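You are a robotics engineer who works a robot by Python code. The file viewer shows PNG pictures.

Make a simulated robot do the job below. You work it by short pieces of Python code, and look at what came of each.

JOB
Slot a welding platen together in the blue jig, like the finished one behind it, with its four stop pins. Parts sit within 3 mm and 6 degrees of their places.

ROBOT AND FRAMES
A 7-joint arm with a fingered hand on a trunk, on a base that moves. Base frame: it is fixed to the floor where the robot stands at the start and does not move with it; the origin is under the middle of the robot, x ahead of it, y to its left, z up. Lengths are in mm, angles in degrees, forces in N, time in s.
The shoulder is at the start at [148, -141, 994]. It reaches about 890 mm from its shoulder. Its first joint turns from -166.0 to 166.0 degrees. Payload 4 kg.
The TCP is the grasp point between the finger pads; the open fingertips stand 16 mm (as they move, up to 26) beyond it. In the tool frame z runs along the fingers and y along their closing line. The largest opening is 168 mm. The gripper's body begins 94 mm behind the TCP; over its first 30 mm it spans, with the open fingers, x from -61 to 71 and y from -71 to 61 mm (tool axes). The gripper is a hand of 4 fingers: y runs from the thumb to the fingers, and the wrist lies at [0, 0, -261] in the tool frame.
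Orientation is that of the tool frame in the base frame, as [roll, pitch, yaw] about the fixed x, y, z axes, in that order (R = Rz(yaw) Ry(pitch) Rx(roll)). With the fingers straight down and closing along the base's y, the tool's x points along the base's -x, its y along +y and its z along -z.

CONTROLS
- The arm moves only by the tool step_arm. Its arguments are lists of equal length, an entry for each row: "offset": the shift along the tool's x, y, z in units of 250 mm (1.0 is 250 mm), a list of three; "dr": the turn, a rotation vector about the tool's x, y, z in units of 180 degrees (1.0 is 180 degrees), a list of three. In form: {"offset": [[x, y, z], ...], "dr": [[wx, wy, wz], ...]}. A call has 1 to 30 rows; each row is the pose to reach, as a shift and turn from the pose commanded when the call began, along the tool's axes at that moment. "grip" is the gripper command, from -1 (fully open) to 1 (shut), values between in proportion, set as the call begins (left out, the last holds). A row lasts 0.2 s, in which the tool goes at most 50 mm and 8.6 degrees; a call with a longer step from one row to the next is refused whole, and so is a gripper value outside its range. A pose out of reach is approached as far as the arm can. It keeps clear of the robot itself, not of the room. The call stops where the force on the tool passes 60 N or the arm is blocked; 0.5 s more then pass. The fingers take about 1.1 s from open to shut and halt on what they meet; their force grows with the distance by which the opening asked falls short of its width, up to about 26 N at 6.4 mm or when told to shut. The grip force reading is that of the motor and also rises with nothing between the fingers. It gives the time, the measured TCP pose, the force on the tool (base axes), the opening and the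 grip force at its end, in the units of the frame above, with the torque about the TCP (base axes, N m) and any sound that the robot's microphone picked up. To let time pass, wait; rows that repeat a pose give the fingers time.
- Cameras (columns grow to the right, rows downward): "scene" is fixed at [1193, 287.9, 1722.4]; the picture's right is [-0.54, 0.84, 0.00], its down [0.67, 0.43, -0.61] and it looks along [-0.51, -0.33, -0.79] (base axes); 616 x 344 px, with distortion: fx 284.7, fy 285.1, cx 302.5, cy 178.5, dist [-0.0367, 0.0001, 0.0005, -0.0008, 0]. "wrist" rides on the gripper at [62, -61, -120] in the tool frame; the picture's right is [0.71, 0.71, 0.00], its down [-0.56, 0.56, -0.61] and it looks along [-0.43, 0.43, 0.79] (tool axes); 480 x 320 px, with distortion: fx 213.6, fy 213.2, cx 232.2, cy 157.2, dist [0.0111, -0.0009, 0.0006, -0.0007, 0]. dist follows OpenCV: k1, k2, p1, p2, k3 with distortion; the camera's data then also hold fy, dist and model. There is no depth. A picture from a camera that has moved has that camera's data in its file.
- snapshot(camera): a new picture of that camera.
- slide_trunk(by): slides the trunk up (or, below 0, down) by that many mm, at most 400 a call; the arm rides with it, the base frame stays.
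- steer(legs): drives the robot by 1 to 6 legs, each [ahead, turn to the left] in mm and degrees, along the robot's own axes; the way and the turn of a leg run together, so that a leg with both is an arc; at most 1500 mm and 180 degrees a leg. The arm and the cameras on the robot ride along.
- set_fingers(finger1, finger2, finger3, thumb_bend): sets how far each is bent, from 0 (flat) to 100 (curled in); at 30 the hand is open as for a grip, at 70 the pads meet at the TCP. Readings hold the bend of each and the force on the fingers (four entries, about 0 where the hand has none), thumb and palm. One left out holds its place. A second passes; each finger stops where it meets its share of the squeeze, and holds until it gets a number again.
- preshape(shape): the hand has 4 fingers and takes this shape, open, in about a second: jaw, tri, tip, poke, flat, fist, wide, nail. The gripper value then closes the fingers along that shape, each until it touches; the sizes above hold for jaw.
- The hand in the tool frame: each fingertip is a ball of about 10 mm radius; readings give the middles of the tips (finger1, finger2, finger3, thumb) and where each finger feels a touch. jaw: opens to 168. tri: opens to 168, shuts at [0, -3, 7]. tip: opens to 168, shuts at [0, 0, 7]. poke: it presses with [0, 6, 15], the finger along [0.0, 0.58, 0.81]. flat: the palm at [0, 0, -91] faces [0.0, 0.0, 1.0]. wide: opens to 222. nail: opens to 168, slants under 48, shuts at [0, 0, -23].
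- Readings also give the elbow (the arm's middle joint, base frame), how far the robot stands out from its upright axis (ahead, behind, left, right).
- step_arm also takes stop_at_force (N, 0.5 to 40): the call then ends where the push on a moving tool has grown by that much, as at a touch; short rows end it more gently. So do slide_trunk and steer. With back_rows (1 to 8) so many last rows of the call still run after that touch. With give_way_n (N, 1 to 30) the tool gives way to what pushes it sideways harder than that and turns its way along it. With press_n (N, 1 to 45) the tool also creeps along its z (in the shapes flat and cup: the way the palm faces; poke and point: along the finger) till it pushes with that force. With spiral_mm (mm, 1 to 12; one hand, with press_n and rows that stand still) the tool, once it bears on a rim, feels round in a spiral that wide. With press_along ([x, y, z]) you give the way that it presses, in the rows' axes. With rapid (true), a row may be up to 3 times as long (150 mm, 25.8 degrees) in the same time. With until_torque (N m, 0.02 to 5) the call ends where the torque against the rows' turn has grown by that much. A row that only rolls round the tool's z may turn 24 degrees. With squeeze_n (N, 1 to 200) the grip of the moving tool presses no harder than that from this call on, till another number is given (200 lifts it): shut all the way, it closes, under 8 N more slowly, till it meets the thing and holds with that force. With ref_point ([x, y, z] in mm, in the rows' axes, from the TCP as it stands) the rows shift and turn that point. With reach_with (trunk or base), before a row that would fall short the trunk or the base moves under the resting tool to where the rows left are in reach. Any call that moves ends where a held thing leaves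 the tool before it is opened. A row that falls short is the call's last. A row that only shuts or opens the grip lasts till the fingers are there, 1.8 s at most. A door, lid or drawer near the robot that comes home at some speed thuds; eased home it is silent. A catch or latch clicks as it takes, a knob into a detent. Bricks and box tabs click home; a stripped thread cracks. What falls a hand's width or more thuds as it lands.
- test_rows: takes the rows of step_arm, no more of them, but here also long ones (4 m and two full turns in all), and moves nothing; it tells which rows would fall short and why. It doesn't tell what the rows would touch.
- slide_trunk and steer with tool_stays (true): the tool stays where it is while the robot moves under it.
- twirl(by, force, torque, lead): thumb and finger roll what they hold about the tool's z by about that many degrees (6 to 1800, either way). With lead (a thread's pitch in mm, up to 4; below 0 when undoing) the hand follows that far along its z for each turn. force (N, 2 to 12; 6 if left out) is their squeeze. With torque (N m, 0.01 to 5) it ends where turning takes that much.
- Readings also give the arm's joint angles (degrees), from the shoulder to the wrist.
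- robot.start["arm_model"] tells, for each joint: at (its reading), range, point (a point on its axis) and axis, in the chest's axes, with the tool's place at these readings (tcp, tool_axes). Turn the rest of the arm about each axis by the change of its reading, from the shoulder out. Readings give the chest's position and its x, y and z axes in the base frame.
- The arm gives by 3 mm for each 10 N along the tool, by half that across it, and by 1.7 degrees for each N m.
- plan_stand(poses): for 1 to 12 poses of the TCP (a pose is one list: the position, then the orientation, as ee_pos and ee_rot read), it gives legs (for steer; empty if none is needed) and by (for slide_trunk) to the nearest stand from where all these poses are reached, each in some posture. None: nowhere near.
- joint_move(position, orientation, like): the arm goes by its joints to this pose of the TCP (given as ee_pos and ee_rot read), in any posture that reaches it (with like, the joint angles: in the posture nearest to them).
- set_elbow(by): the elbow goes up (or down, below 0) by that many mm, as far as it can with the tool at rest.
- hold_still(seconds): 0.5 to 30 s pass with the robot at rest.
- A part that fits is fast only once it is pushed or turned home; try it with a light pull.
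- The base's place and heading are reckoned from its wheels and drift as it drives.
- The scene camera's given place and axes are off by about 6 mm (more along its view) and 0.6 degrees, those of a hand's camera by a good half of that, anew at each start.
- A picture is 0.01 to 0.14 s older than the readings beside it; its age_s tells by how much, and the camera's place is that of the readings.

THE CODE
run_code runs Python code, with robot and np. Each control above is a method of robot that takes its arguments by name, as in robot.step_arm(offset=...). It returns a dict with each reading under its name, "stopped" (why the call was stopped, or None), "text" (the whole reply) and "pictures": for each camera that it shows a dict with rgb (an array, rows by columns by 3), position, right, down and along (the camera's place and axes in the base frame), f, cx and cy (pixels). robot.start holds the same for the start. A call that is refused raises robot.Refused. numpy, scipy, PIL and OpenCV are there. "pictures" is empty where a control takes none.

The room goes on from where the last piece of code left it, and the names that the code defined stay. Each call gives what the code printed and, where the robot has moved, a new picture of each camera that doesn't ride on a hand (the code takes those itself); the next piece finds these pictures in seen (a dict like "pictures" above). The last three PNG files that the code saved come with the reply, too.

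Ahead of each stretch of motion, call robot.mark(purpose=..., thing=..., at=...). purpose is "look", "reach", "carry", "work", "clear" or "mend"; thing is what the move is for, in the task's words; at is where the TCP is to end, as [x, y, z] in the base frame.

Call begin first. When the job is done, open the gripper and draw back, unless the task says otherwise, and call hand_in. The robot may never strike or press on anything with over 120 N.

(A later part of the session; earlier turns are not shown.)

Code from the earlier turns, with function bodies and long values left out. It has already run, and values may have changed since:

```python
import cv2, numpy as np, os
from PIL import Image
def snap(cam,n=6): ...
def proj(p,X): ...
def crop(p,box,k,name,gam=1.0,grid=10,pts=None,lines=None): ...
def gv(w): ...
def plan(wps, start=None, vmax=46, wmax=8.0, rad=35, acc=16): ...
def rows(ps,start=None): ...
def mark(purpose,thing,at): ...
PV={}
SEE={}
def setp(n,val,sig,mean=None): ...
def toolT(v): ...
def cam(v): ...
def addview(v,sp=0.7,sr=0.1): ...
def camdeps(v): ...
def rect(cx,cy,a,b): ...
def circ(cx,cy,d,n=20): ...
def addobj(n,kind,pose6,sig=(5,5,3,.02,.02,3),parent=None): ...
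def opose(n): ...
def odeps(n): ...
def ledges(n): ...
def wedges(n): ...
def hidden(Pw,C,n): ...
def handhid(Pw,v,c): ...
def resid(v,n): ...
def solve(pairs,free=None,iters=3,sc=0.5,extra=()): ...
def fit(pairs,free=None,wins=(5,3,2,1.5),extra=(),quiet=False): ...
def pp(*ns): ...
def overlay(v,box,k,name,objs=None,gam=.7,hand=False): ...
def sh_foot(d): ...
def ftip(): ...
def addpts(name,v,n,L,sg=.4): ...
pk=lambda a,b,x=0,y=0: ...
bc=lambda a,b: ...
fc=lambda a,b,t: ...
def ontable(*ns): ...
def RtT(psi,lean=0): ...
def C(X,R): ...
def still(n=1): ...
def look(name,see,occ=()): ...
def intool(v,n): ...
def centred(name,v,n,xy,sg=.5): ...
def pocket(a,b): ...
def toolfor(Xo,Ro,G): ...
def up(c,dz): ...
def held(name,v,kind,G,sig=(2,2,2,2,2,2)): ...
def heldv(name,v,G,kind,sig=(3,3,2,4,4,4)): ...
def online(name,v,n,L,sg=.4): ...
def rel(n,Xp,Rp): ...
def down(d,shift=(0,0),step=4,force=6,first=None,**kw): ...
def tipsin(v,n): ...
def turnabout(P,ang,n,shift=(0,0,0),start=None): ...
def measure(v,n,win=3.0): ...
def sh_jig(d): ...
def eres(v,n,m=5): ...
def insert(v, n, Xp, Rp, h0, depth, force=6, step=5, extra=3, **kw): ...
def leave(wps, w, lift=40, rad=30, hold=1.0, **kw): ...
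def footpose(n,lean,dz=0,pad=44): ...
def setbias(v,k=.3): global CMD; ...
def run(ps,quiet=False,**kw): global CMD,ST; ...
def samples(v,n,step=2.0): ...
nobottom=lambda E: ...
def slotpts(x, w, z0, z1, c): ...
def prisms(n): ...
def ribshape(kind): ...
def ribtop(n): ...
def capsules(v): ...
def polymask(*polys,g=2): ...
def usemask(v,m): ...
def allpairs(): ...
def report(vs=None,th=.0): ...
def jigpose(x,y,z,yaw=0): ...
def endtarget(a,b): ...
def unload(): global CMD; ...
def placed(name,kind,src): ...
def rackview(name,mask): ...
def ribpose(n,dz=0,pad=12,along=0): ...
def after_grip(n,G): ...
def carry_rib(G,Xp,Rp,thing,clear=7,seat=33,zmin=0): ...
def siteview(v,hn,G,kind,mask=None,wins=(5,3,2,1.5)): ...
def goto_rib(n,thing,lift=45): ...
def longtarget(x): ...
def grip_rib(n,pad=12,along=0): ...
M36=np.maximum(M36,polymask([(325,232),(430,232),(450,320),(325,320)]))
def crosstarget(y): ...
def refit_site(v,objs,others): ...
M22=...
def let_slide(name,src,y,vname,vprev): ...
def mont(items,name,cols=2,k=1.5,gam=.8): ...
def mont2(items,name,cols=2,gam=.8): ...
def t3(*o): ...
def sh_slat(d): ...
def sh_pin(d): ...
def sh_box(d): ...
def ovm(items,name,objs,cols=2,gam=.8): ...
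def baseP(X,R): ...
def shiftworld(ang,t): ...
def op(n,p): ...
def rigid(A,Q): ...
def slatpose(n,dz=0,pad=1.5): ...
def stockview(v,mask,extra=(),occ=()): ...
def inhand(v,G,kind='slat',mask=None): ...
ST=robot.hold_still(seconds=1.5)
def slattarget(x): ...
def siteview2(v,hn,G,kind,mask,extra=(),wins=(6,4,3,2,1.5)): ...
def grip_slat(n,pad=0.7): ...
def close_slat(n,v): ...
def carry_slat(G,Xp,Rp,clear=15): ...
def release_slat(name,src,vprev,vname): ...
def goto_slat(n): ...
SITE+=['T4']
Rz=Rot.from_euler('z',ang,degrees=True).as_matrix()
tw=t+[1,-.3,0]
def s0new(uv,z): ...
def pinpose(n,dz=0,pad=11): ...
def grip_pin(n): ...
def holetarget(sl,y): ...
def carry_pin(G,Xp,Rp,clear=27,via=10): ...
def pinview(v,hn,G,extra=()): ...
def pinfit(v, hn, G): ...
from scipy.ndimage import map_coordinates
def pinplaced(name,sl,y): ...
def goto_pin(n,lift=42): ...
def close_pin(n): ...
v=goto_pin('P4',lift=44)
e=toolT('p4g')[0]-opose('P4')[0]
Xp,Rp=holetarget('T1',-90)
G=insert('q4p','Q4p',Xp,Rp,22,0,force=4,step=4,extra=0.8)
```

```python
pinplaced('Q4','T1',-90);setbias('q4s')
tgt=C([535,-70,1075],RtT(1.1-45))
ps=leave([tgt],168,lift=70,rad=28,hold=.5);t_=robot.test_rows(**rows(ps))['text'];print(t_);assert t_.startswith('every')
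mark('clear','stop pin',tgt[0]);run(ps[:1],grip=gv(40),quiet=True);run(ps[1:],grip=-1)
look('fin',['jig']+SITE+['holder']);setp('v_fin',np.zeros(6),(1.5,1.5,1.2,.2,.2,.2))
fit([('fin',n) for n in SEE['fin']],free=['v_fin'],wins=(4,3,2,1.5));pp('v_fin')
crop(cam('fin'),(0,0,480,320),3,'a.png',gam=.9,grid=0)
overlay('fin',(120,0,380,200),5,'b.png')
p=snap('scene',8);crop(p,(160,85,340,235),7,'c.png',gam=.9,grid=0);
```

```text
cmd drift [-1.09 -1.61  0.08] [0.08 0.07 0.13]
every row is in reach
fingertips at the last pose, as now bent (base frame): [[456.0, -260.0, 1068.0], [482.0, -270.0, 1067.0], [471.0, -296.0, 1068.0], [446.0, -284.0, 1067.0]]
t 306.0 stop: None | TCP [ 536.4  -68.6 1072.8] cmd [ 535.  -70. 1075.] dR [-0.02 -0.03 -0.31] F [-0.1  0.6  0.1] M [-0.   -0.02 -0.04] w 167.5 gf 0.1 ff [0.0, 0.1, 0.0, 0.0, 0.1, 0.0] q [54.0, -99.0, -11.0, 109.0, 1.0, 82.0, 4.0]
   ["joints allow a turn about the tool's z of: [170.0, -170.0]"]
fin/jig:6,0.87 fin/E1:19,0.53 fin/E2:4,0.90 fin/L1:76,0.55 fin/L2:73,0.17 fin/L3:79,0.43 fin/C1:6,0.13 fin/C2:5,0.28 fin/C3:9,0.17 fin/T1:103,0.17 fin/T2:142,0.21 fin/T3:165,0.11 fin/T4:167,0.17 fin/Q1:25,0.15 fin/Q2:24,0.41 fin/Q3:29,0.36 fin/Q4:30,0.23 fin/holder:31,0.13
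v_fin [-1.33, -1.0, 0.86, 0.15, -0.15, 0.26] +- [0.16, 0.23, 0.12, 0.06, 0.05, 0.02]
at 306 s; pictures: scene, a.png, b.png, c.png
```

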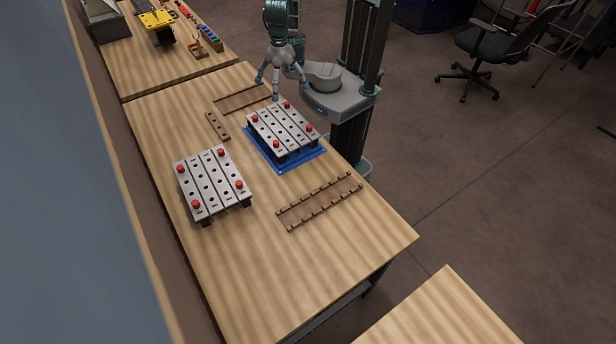

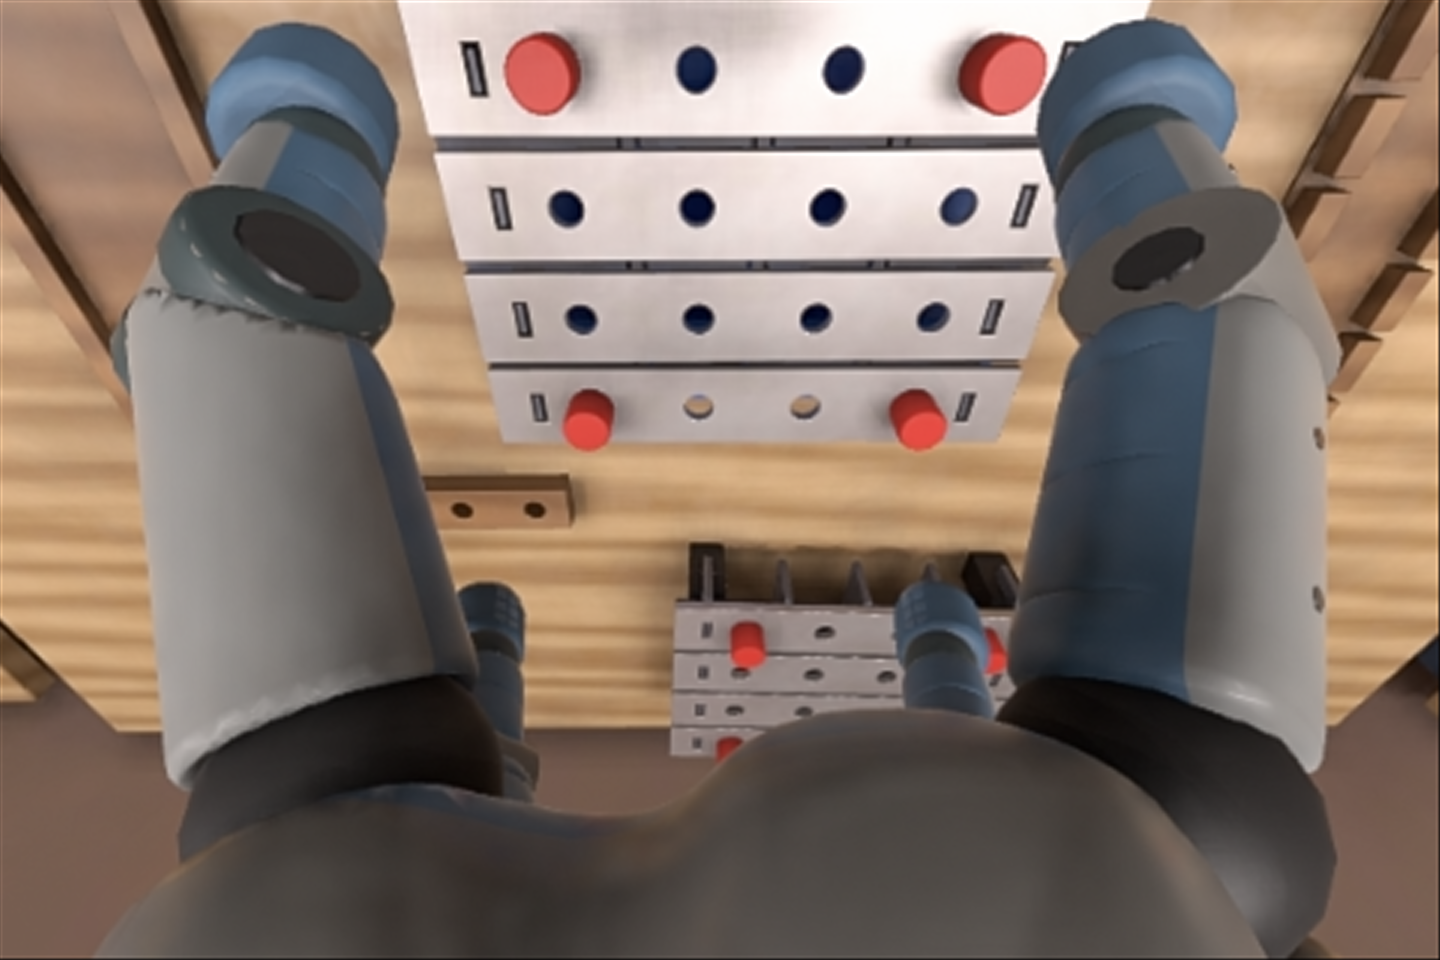

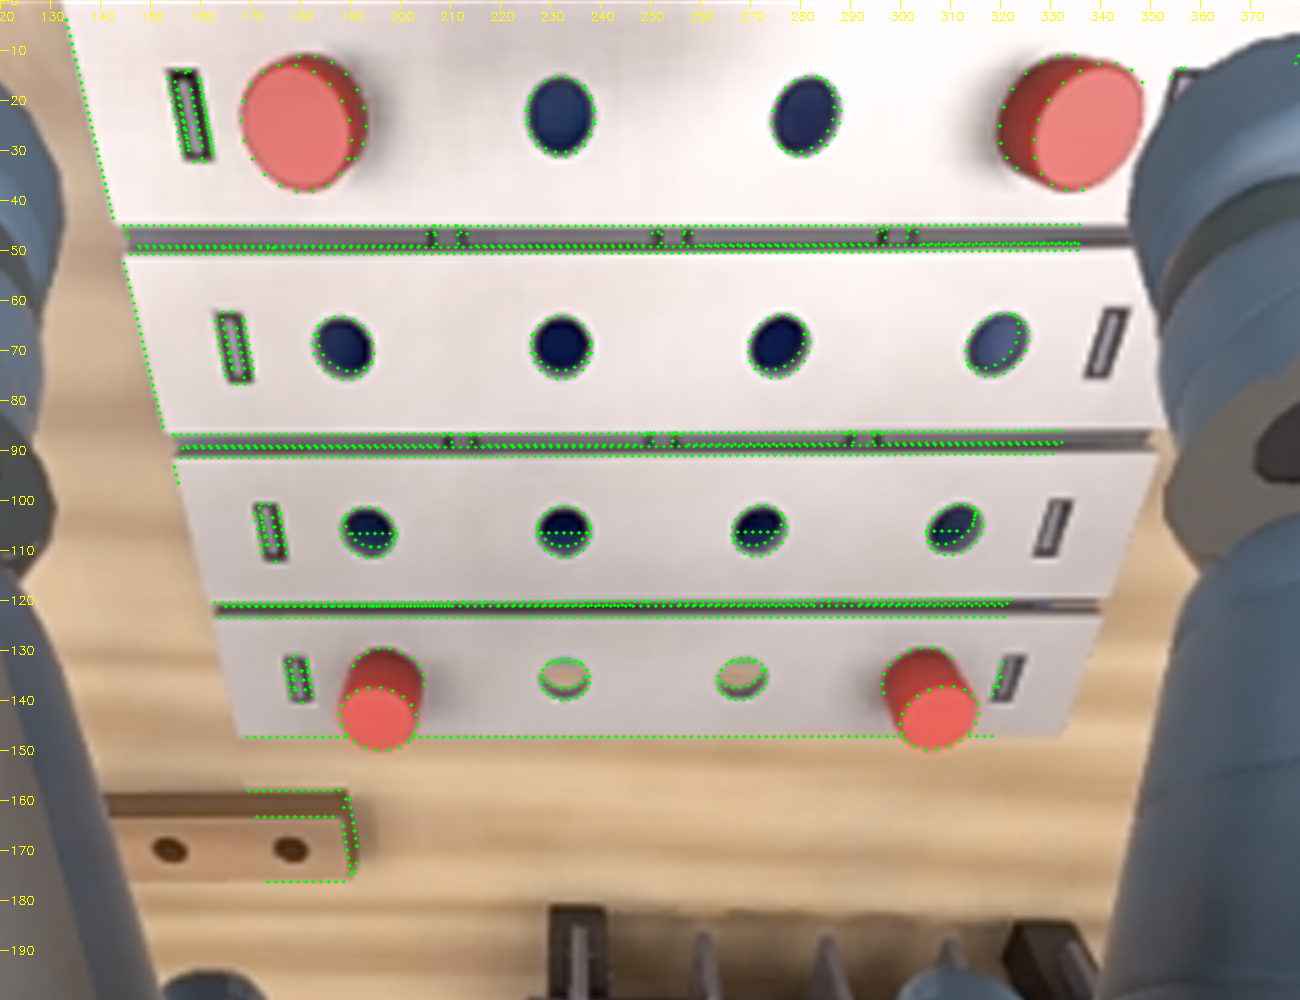

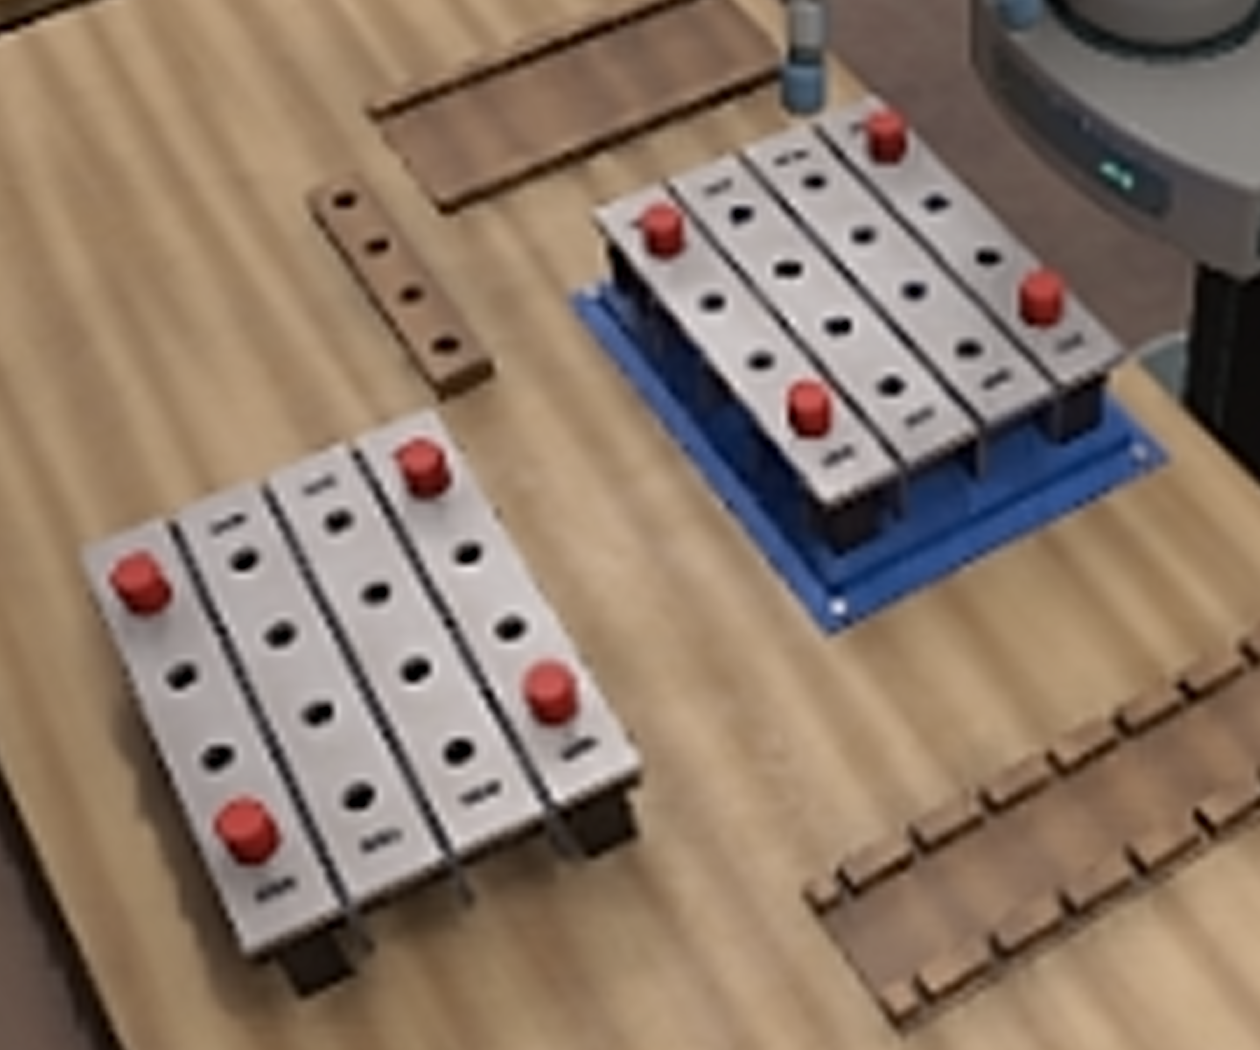

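```python
for n in['Q1','Q2','Q3','Q4']:setp('o_'+n,PV['o_'+n],(2,2,4,.5,.5,.01))
for n in['T1','T2','T3','T4']:setp('o_'+n,PV['o_'+n],(1,1,2,1,1,1))
ob=['Q1','Q2','Q3','Q4','T1','T2','T3','T4']
fit([('fin',n) for n in ob]+[('q2p','Q1'),('q4p','Q1'),('q3p','Q2')]+[(v,n) for v in('q3p','q4p') for n in ob[4:]],free=['o_'+n for n in ob],wins=(2,1.5),quiet=True);pp(*['o_'+n for n in ob])
a=robot.start['pictures']['scene']['rgb'].astype(float);b=p['rgb']
Image.fromarray(cv2.resize(np.vstack([a,b]).astype(np.uint8),None,fx=2,fy=2,interpolation=cv2.INTER_CUBIC)).save('a.png')
```

```text
o_Q1 [81.55, 90.35, 68.33, -0.86, 0.17, -0.0] +- [0.16, 0.15, 0.13, 0.28, 0.3, 0.01]
o_Q2 [-80.52, 89.41, 68.2, -1.41, 0.27, -0.0] +- [0.13, 0.18, 0.17, 0.28, 0.29, 0.01]
o_Q3 [-81.98, -89.1, 70.86, 0.68, 0.39, -0.0] +- [0.21, 0.32, 1.57, 0.41, 0.38, 0.01]
o_Q4 [80.44, -89.76, 68.4, -0.05, 0.14, -0.0] +- [1.06, 0.37, 1.64, 0.43, 0.44, 0.01]
o_T1 [81.07, 0.66, 68.03, 0.13, -0.82, -0.24] +- [0.07, 0.07, 0.1, 0.07, 0.26, 0.06]
o_T2 [27.4, 0.56, 68.11, 0.07, -0.3, -0.08] +- [0.03, 0.04, 0.07, 0.04, 0.24, 0.03]
o_T3 [-27.06, 0.02, 67.95, 0.15, -0.32, -0.01] +- [0.08, 0.09, 0.15, 0.09, 0.28, 0.05]
o_T4 [-80.99, 0.03, 67.92, 0.12, -0.52, -0.23] +- [0.05, 0.07, 0.1, 0.1, 0.34, 0.05]
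at 306 s; pictures: a.png
```

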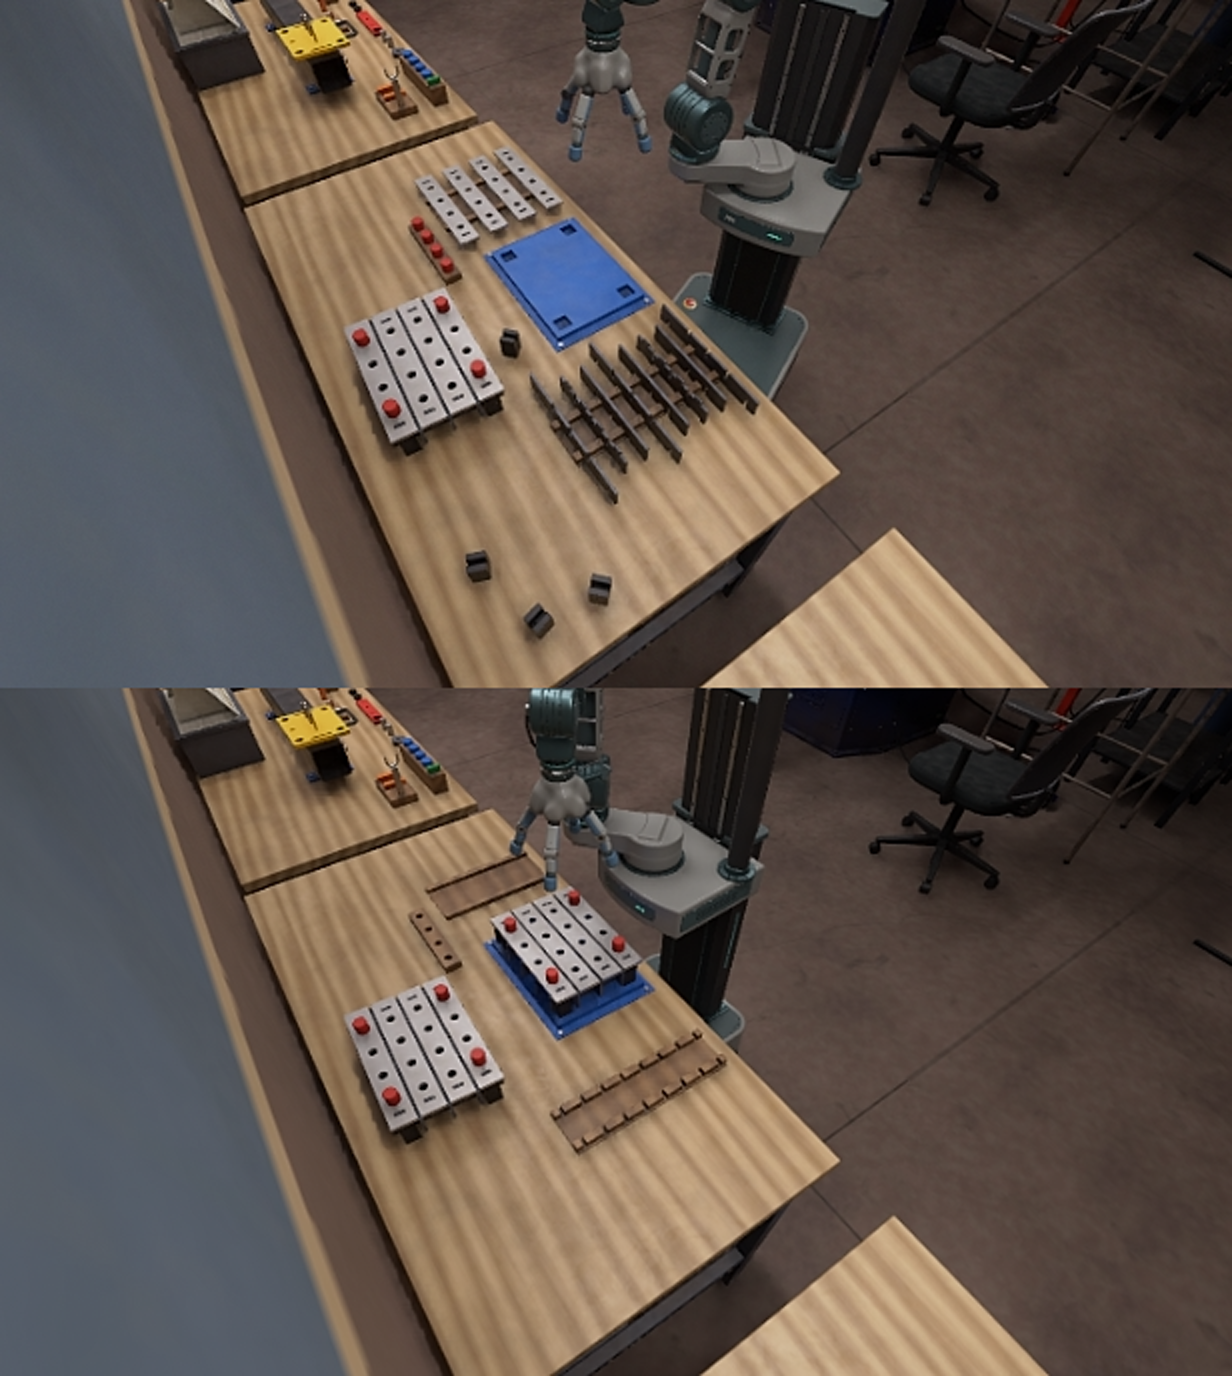

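```python
x2=PV['o_Q2'].copy();fit([('fin','Q2')],free=['o_Q2'],wins=(2,1.5),quiet=True);print('Q2 from the same single view:');pp('o_Q2');PV['o_Q2']=x2
p=snap('scene',24);c=dict(cam('s0'));c['rgb']=p['rgb'];im=p['rgb']
red=np.clip(im[...,0]-(im[...,1]+im[...,2])/2-12,0,None)
Rzi=Rz.T
for n,sl,y in[('Q1','T1',90),('Q2','T4',90),('Q3','T4',-90),('Q4','T1',-90)]:
    X=Rzi@(holetarget(sl,y)[0]-tw);q=proj(c,X+[0,0,12])[0];dq=proj(c,X+[0,0,13])[0]-q
    yy,xx=np.mgrid[:344,:616];m=(np.hypot(xx-q[0],yy-q[1])<5.5);w=np.clip(red-25,0,None)*m
    cen=np.array([(w*xx).sum(),(w*yy).sum()])/w.sum();print(n,np.round(cen-q,2),'px/mm',np.round(dq,3),'height equiv',round((cen-q)@dq/(dq@dq),1))
crop(c,(240,92,330,160),14,'a.png',gam=.9,grid=0);
```

```text
Q2 from the same single view:
o_Q2 [-80.72, 88.65, 70.75, -0.81, 0.27, 0.0] +- [0.22, 0.69, 1.87, 0.41, 0.38, 0.01]
Q1 [ 0.01 -0.68] px/mm [-0.018 -0.173] height equiv 3.9
Q2 [ 0.09 -0.79] px/mm [ 0.005 -0.175] height equiv 4.5
Q3 [ 0.2  -1.35] px/mm [-0.009 -0.177] height equiv 7.6
Q4 [-0.04 -1.01] px/mm [-0.03  -0.176] height equiv 5.6
at 306 s; pictures: a.png
```

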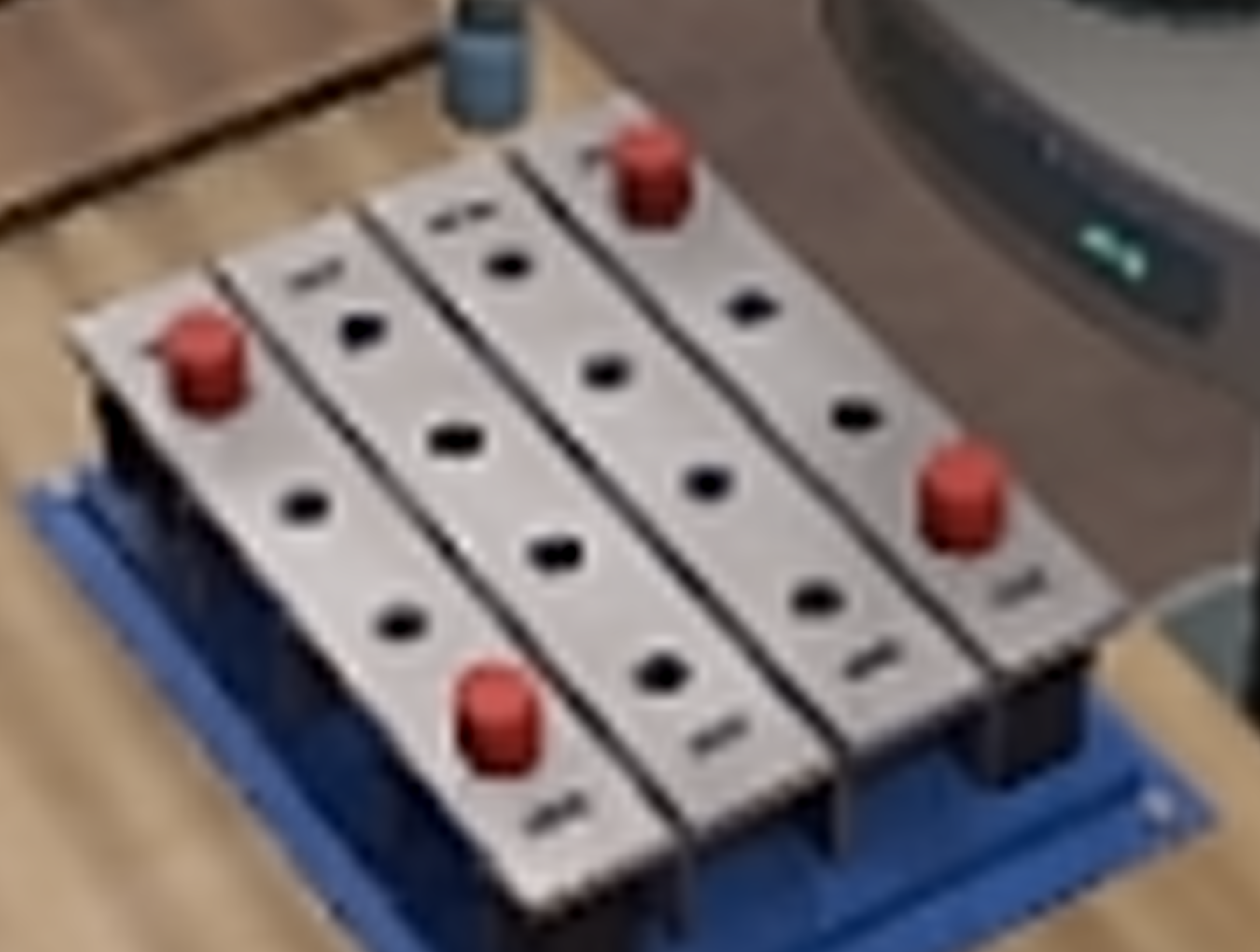

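```python
Y=im@[.299,.587,.114];yy,xx=np.mgrid[:344,:616]
for sl in['T1','T2','T3','T4']:
    o=[]
    for y in((-30,30) if sl in('T1','T4') else(-90,-30,30,90)):
        X=Rzi@(holetarget(sl,y)[0]-tw);q=proj(c,X)[0];m=np.hypot(xx-q[0],yy-q[1])<3;w=np.clip(130-Y,0,None)*m
        o.append((y,np.round(np.array([(w*xx).sum(),(w*yy).sum()])/w.sum()-q,2).tolist()))
    print(sl,o)
# lower outline of each head in brightness (sharper than colour)
for n,sl,y in[('Q1','T1',90),('Q2','T4',90),('Q3','T4',-90),('Q4','T1',-90)]:
    X=Rzi@(holetarget(sl,y)[0]-tw);a=np.linspace(0,2*np.pi,100);K=proj(c,X+np.c_[12.4*np.cos(a),12.4*np.sin(a),0*a]);b=K[K[:,1].argmax()]
    s=np.linspace(-2.5,2.5,101);f=np.mean([map_coordinates(Y,[b[1]+s,b[0]+d+0*s],order=3) for d in(-.5,0,.5)],0);g=np.gradient(f)
    print(n,'foot of the head, px from seated:',round(s[g.argmax()],2))
```

```text
T1 [(-30, [0.14, 0.04]), (30, [0.08, 0.05])]
T2 [(-90, [0.04, -0.06]), (-30, [-0.02, 0.11]), (30, [0.05, 0.07]), (90, [0.05, 0.13])]
T3 [(-90, [0.06, -0.2]), (-30, [0.01, -0.01]), (30, [-0.0, 0.05]), (90, [0.05, 0.11])]
T4 [(-30, [-0.0, -0.07]), (30, [0.12, 0.03])]
Q1 foot of the head, px from seated: -0.1
Q2 foot of the head, px from seated: -0.15
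Q3 foot of the head, px from seated: -0.05
Q4 foot of the head, px from seated: 0.05
at 306 s; pictures: none, as the robot has not moved
```

Request:
hand_in()

```text
Handed in.
```

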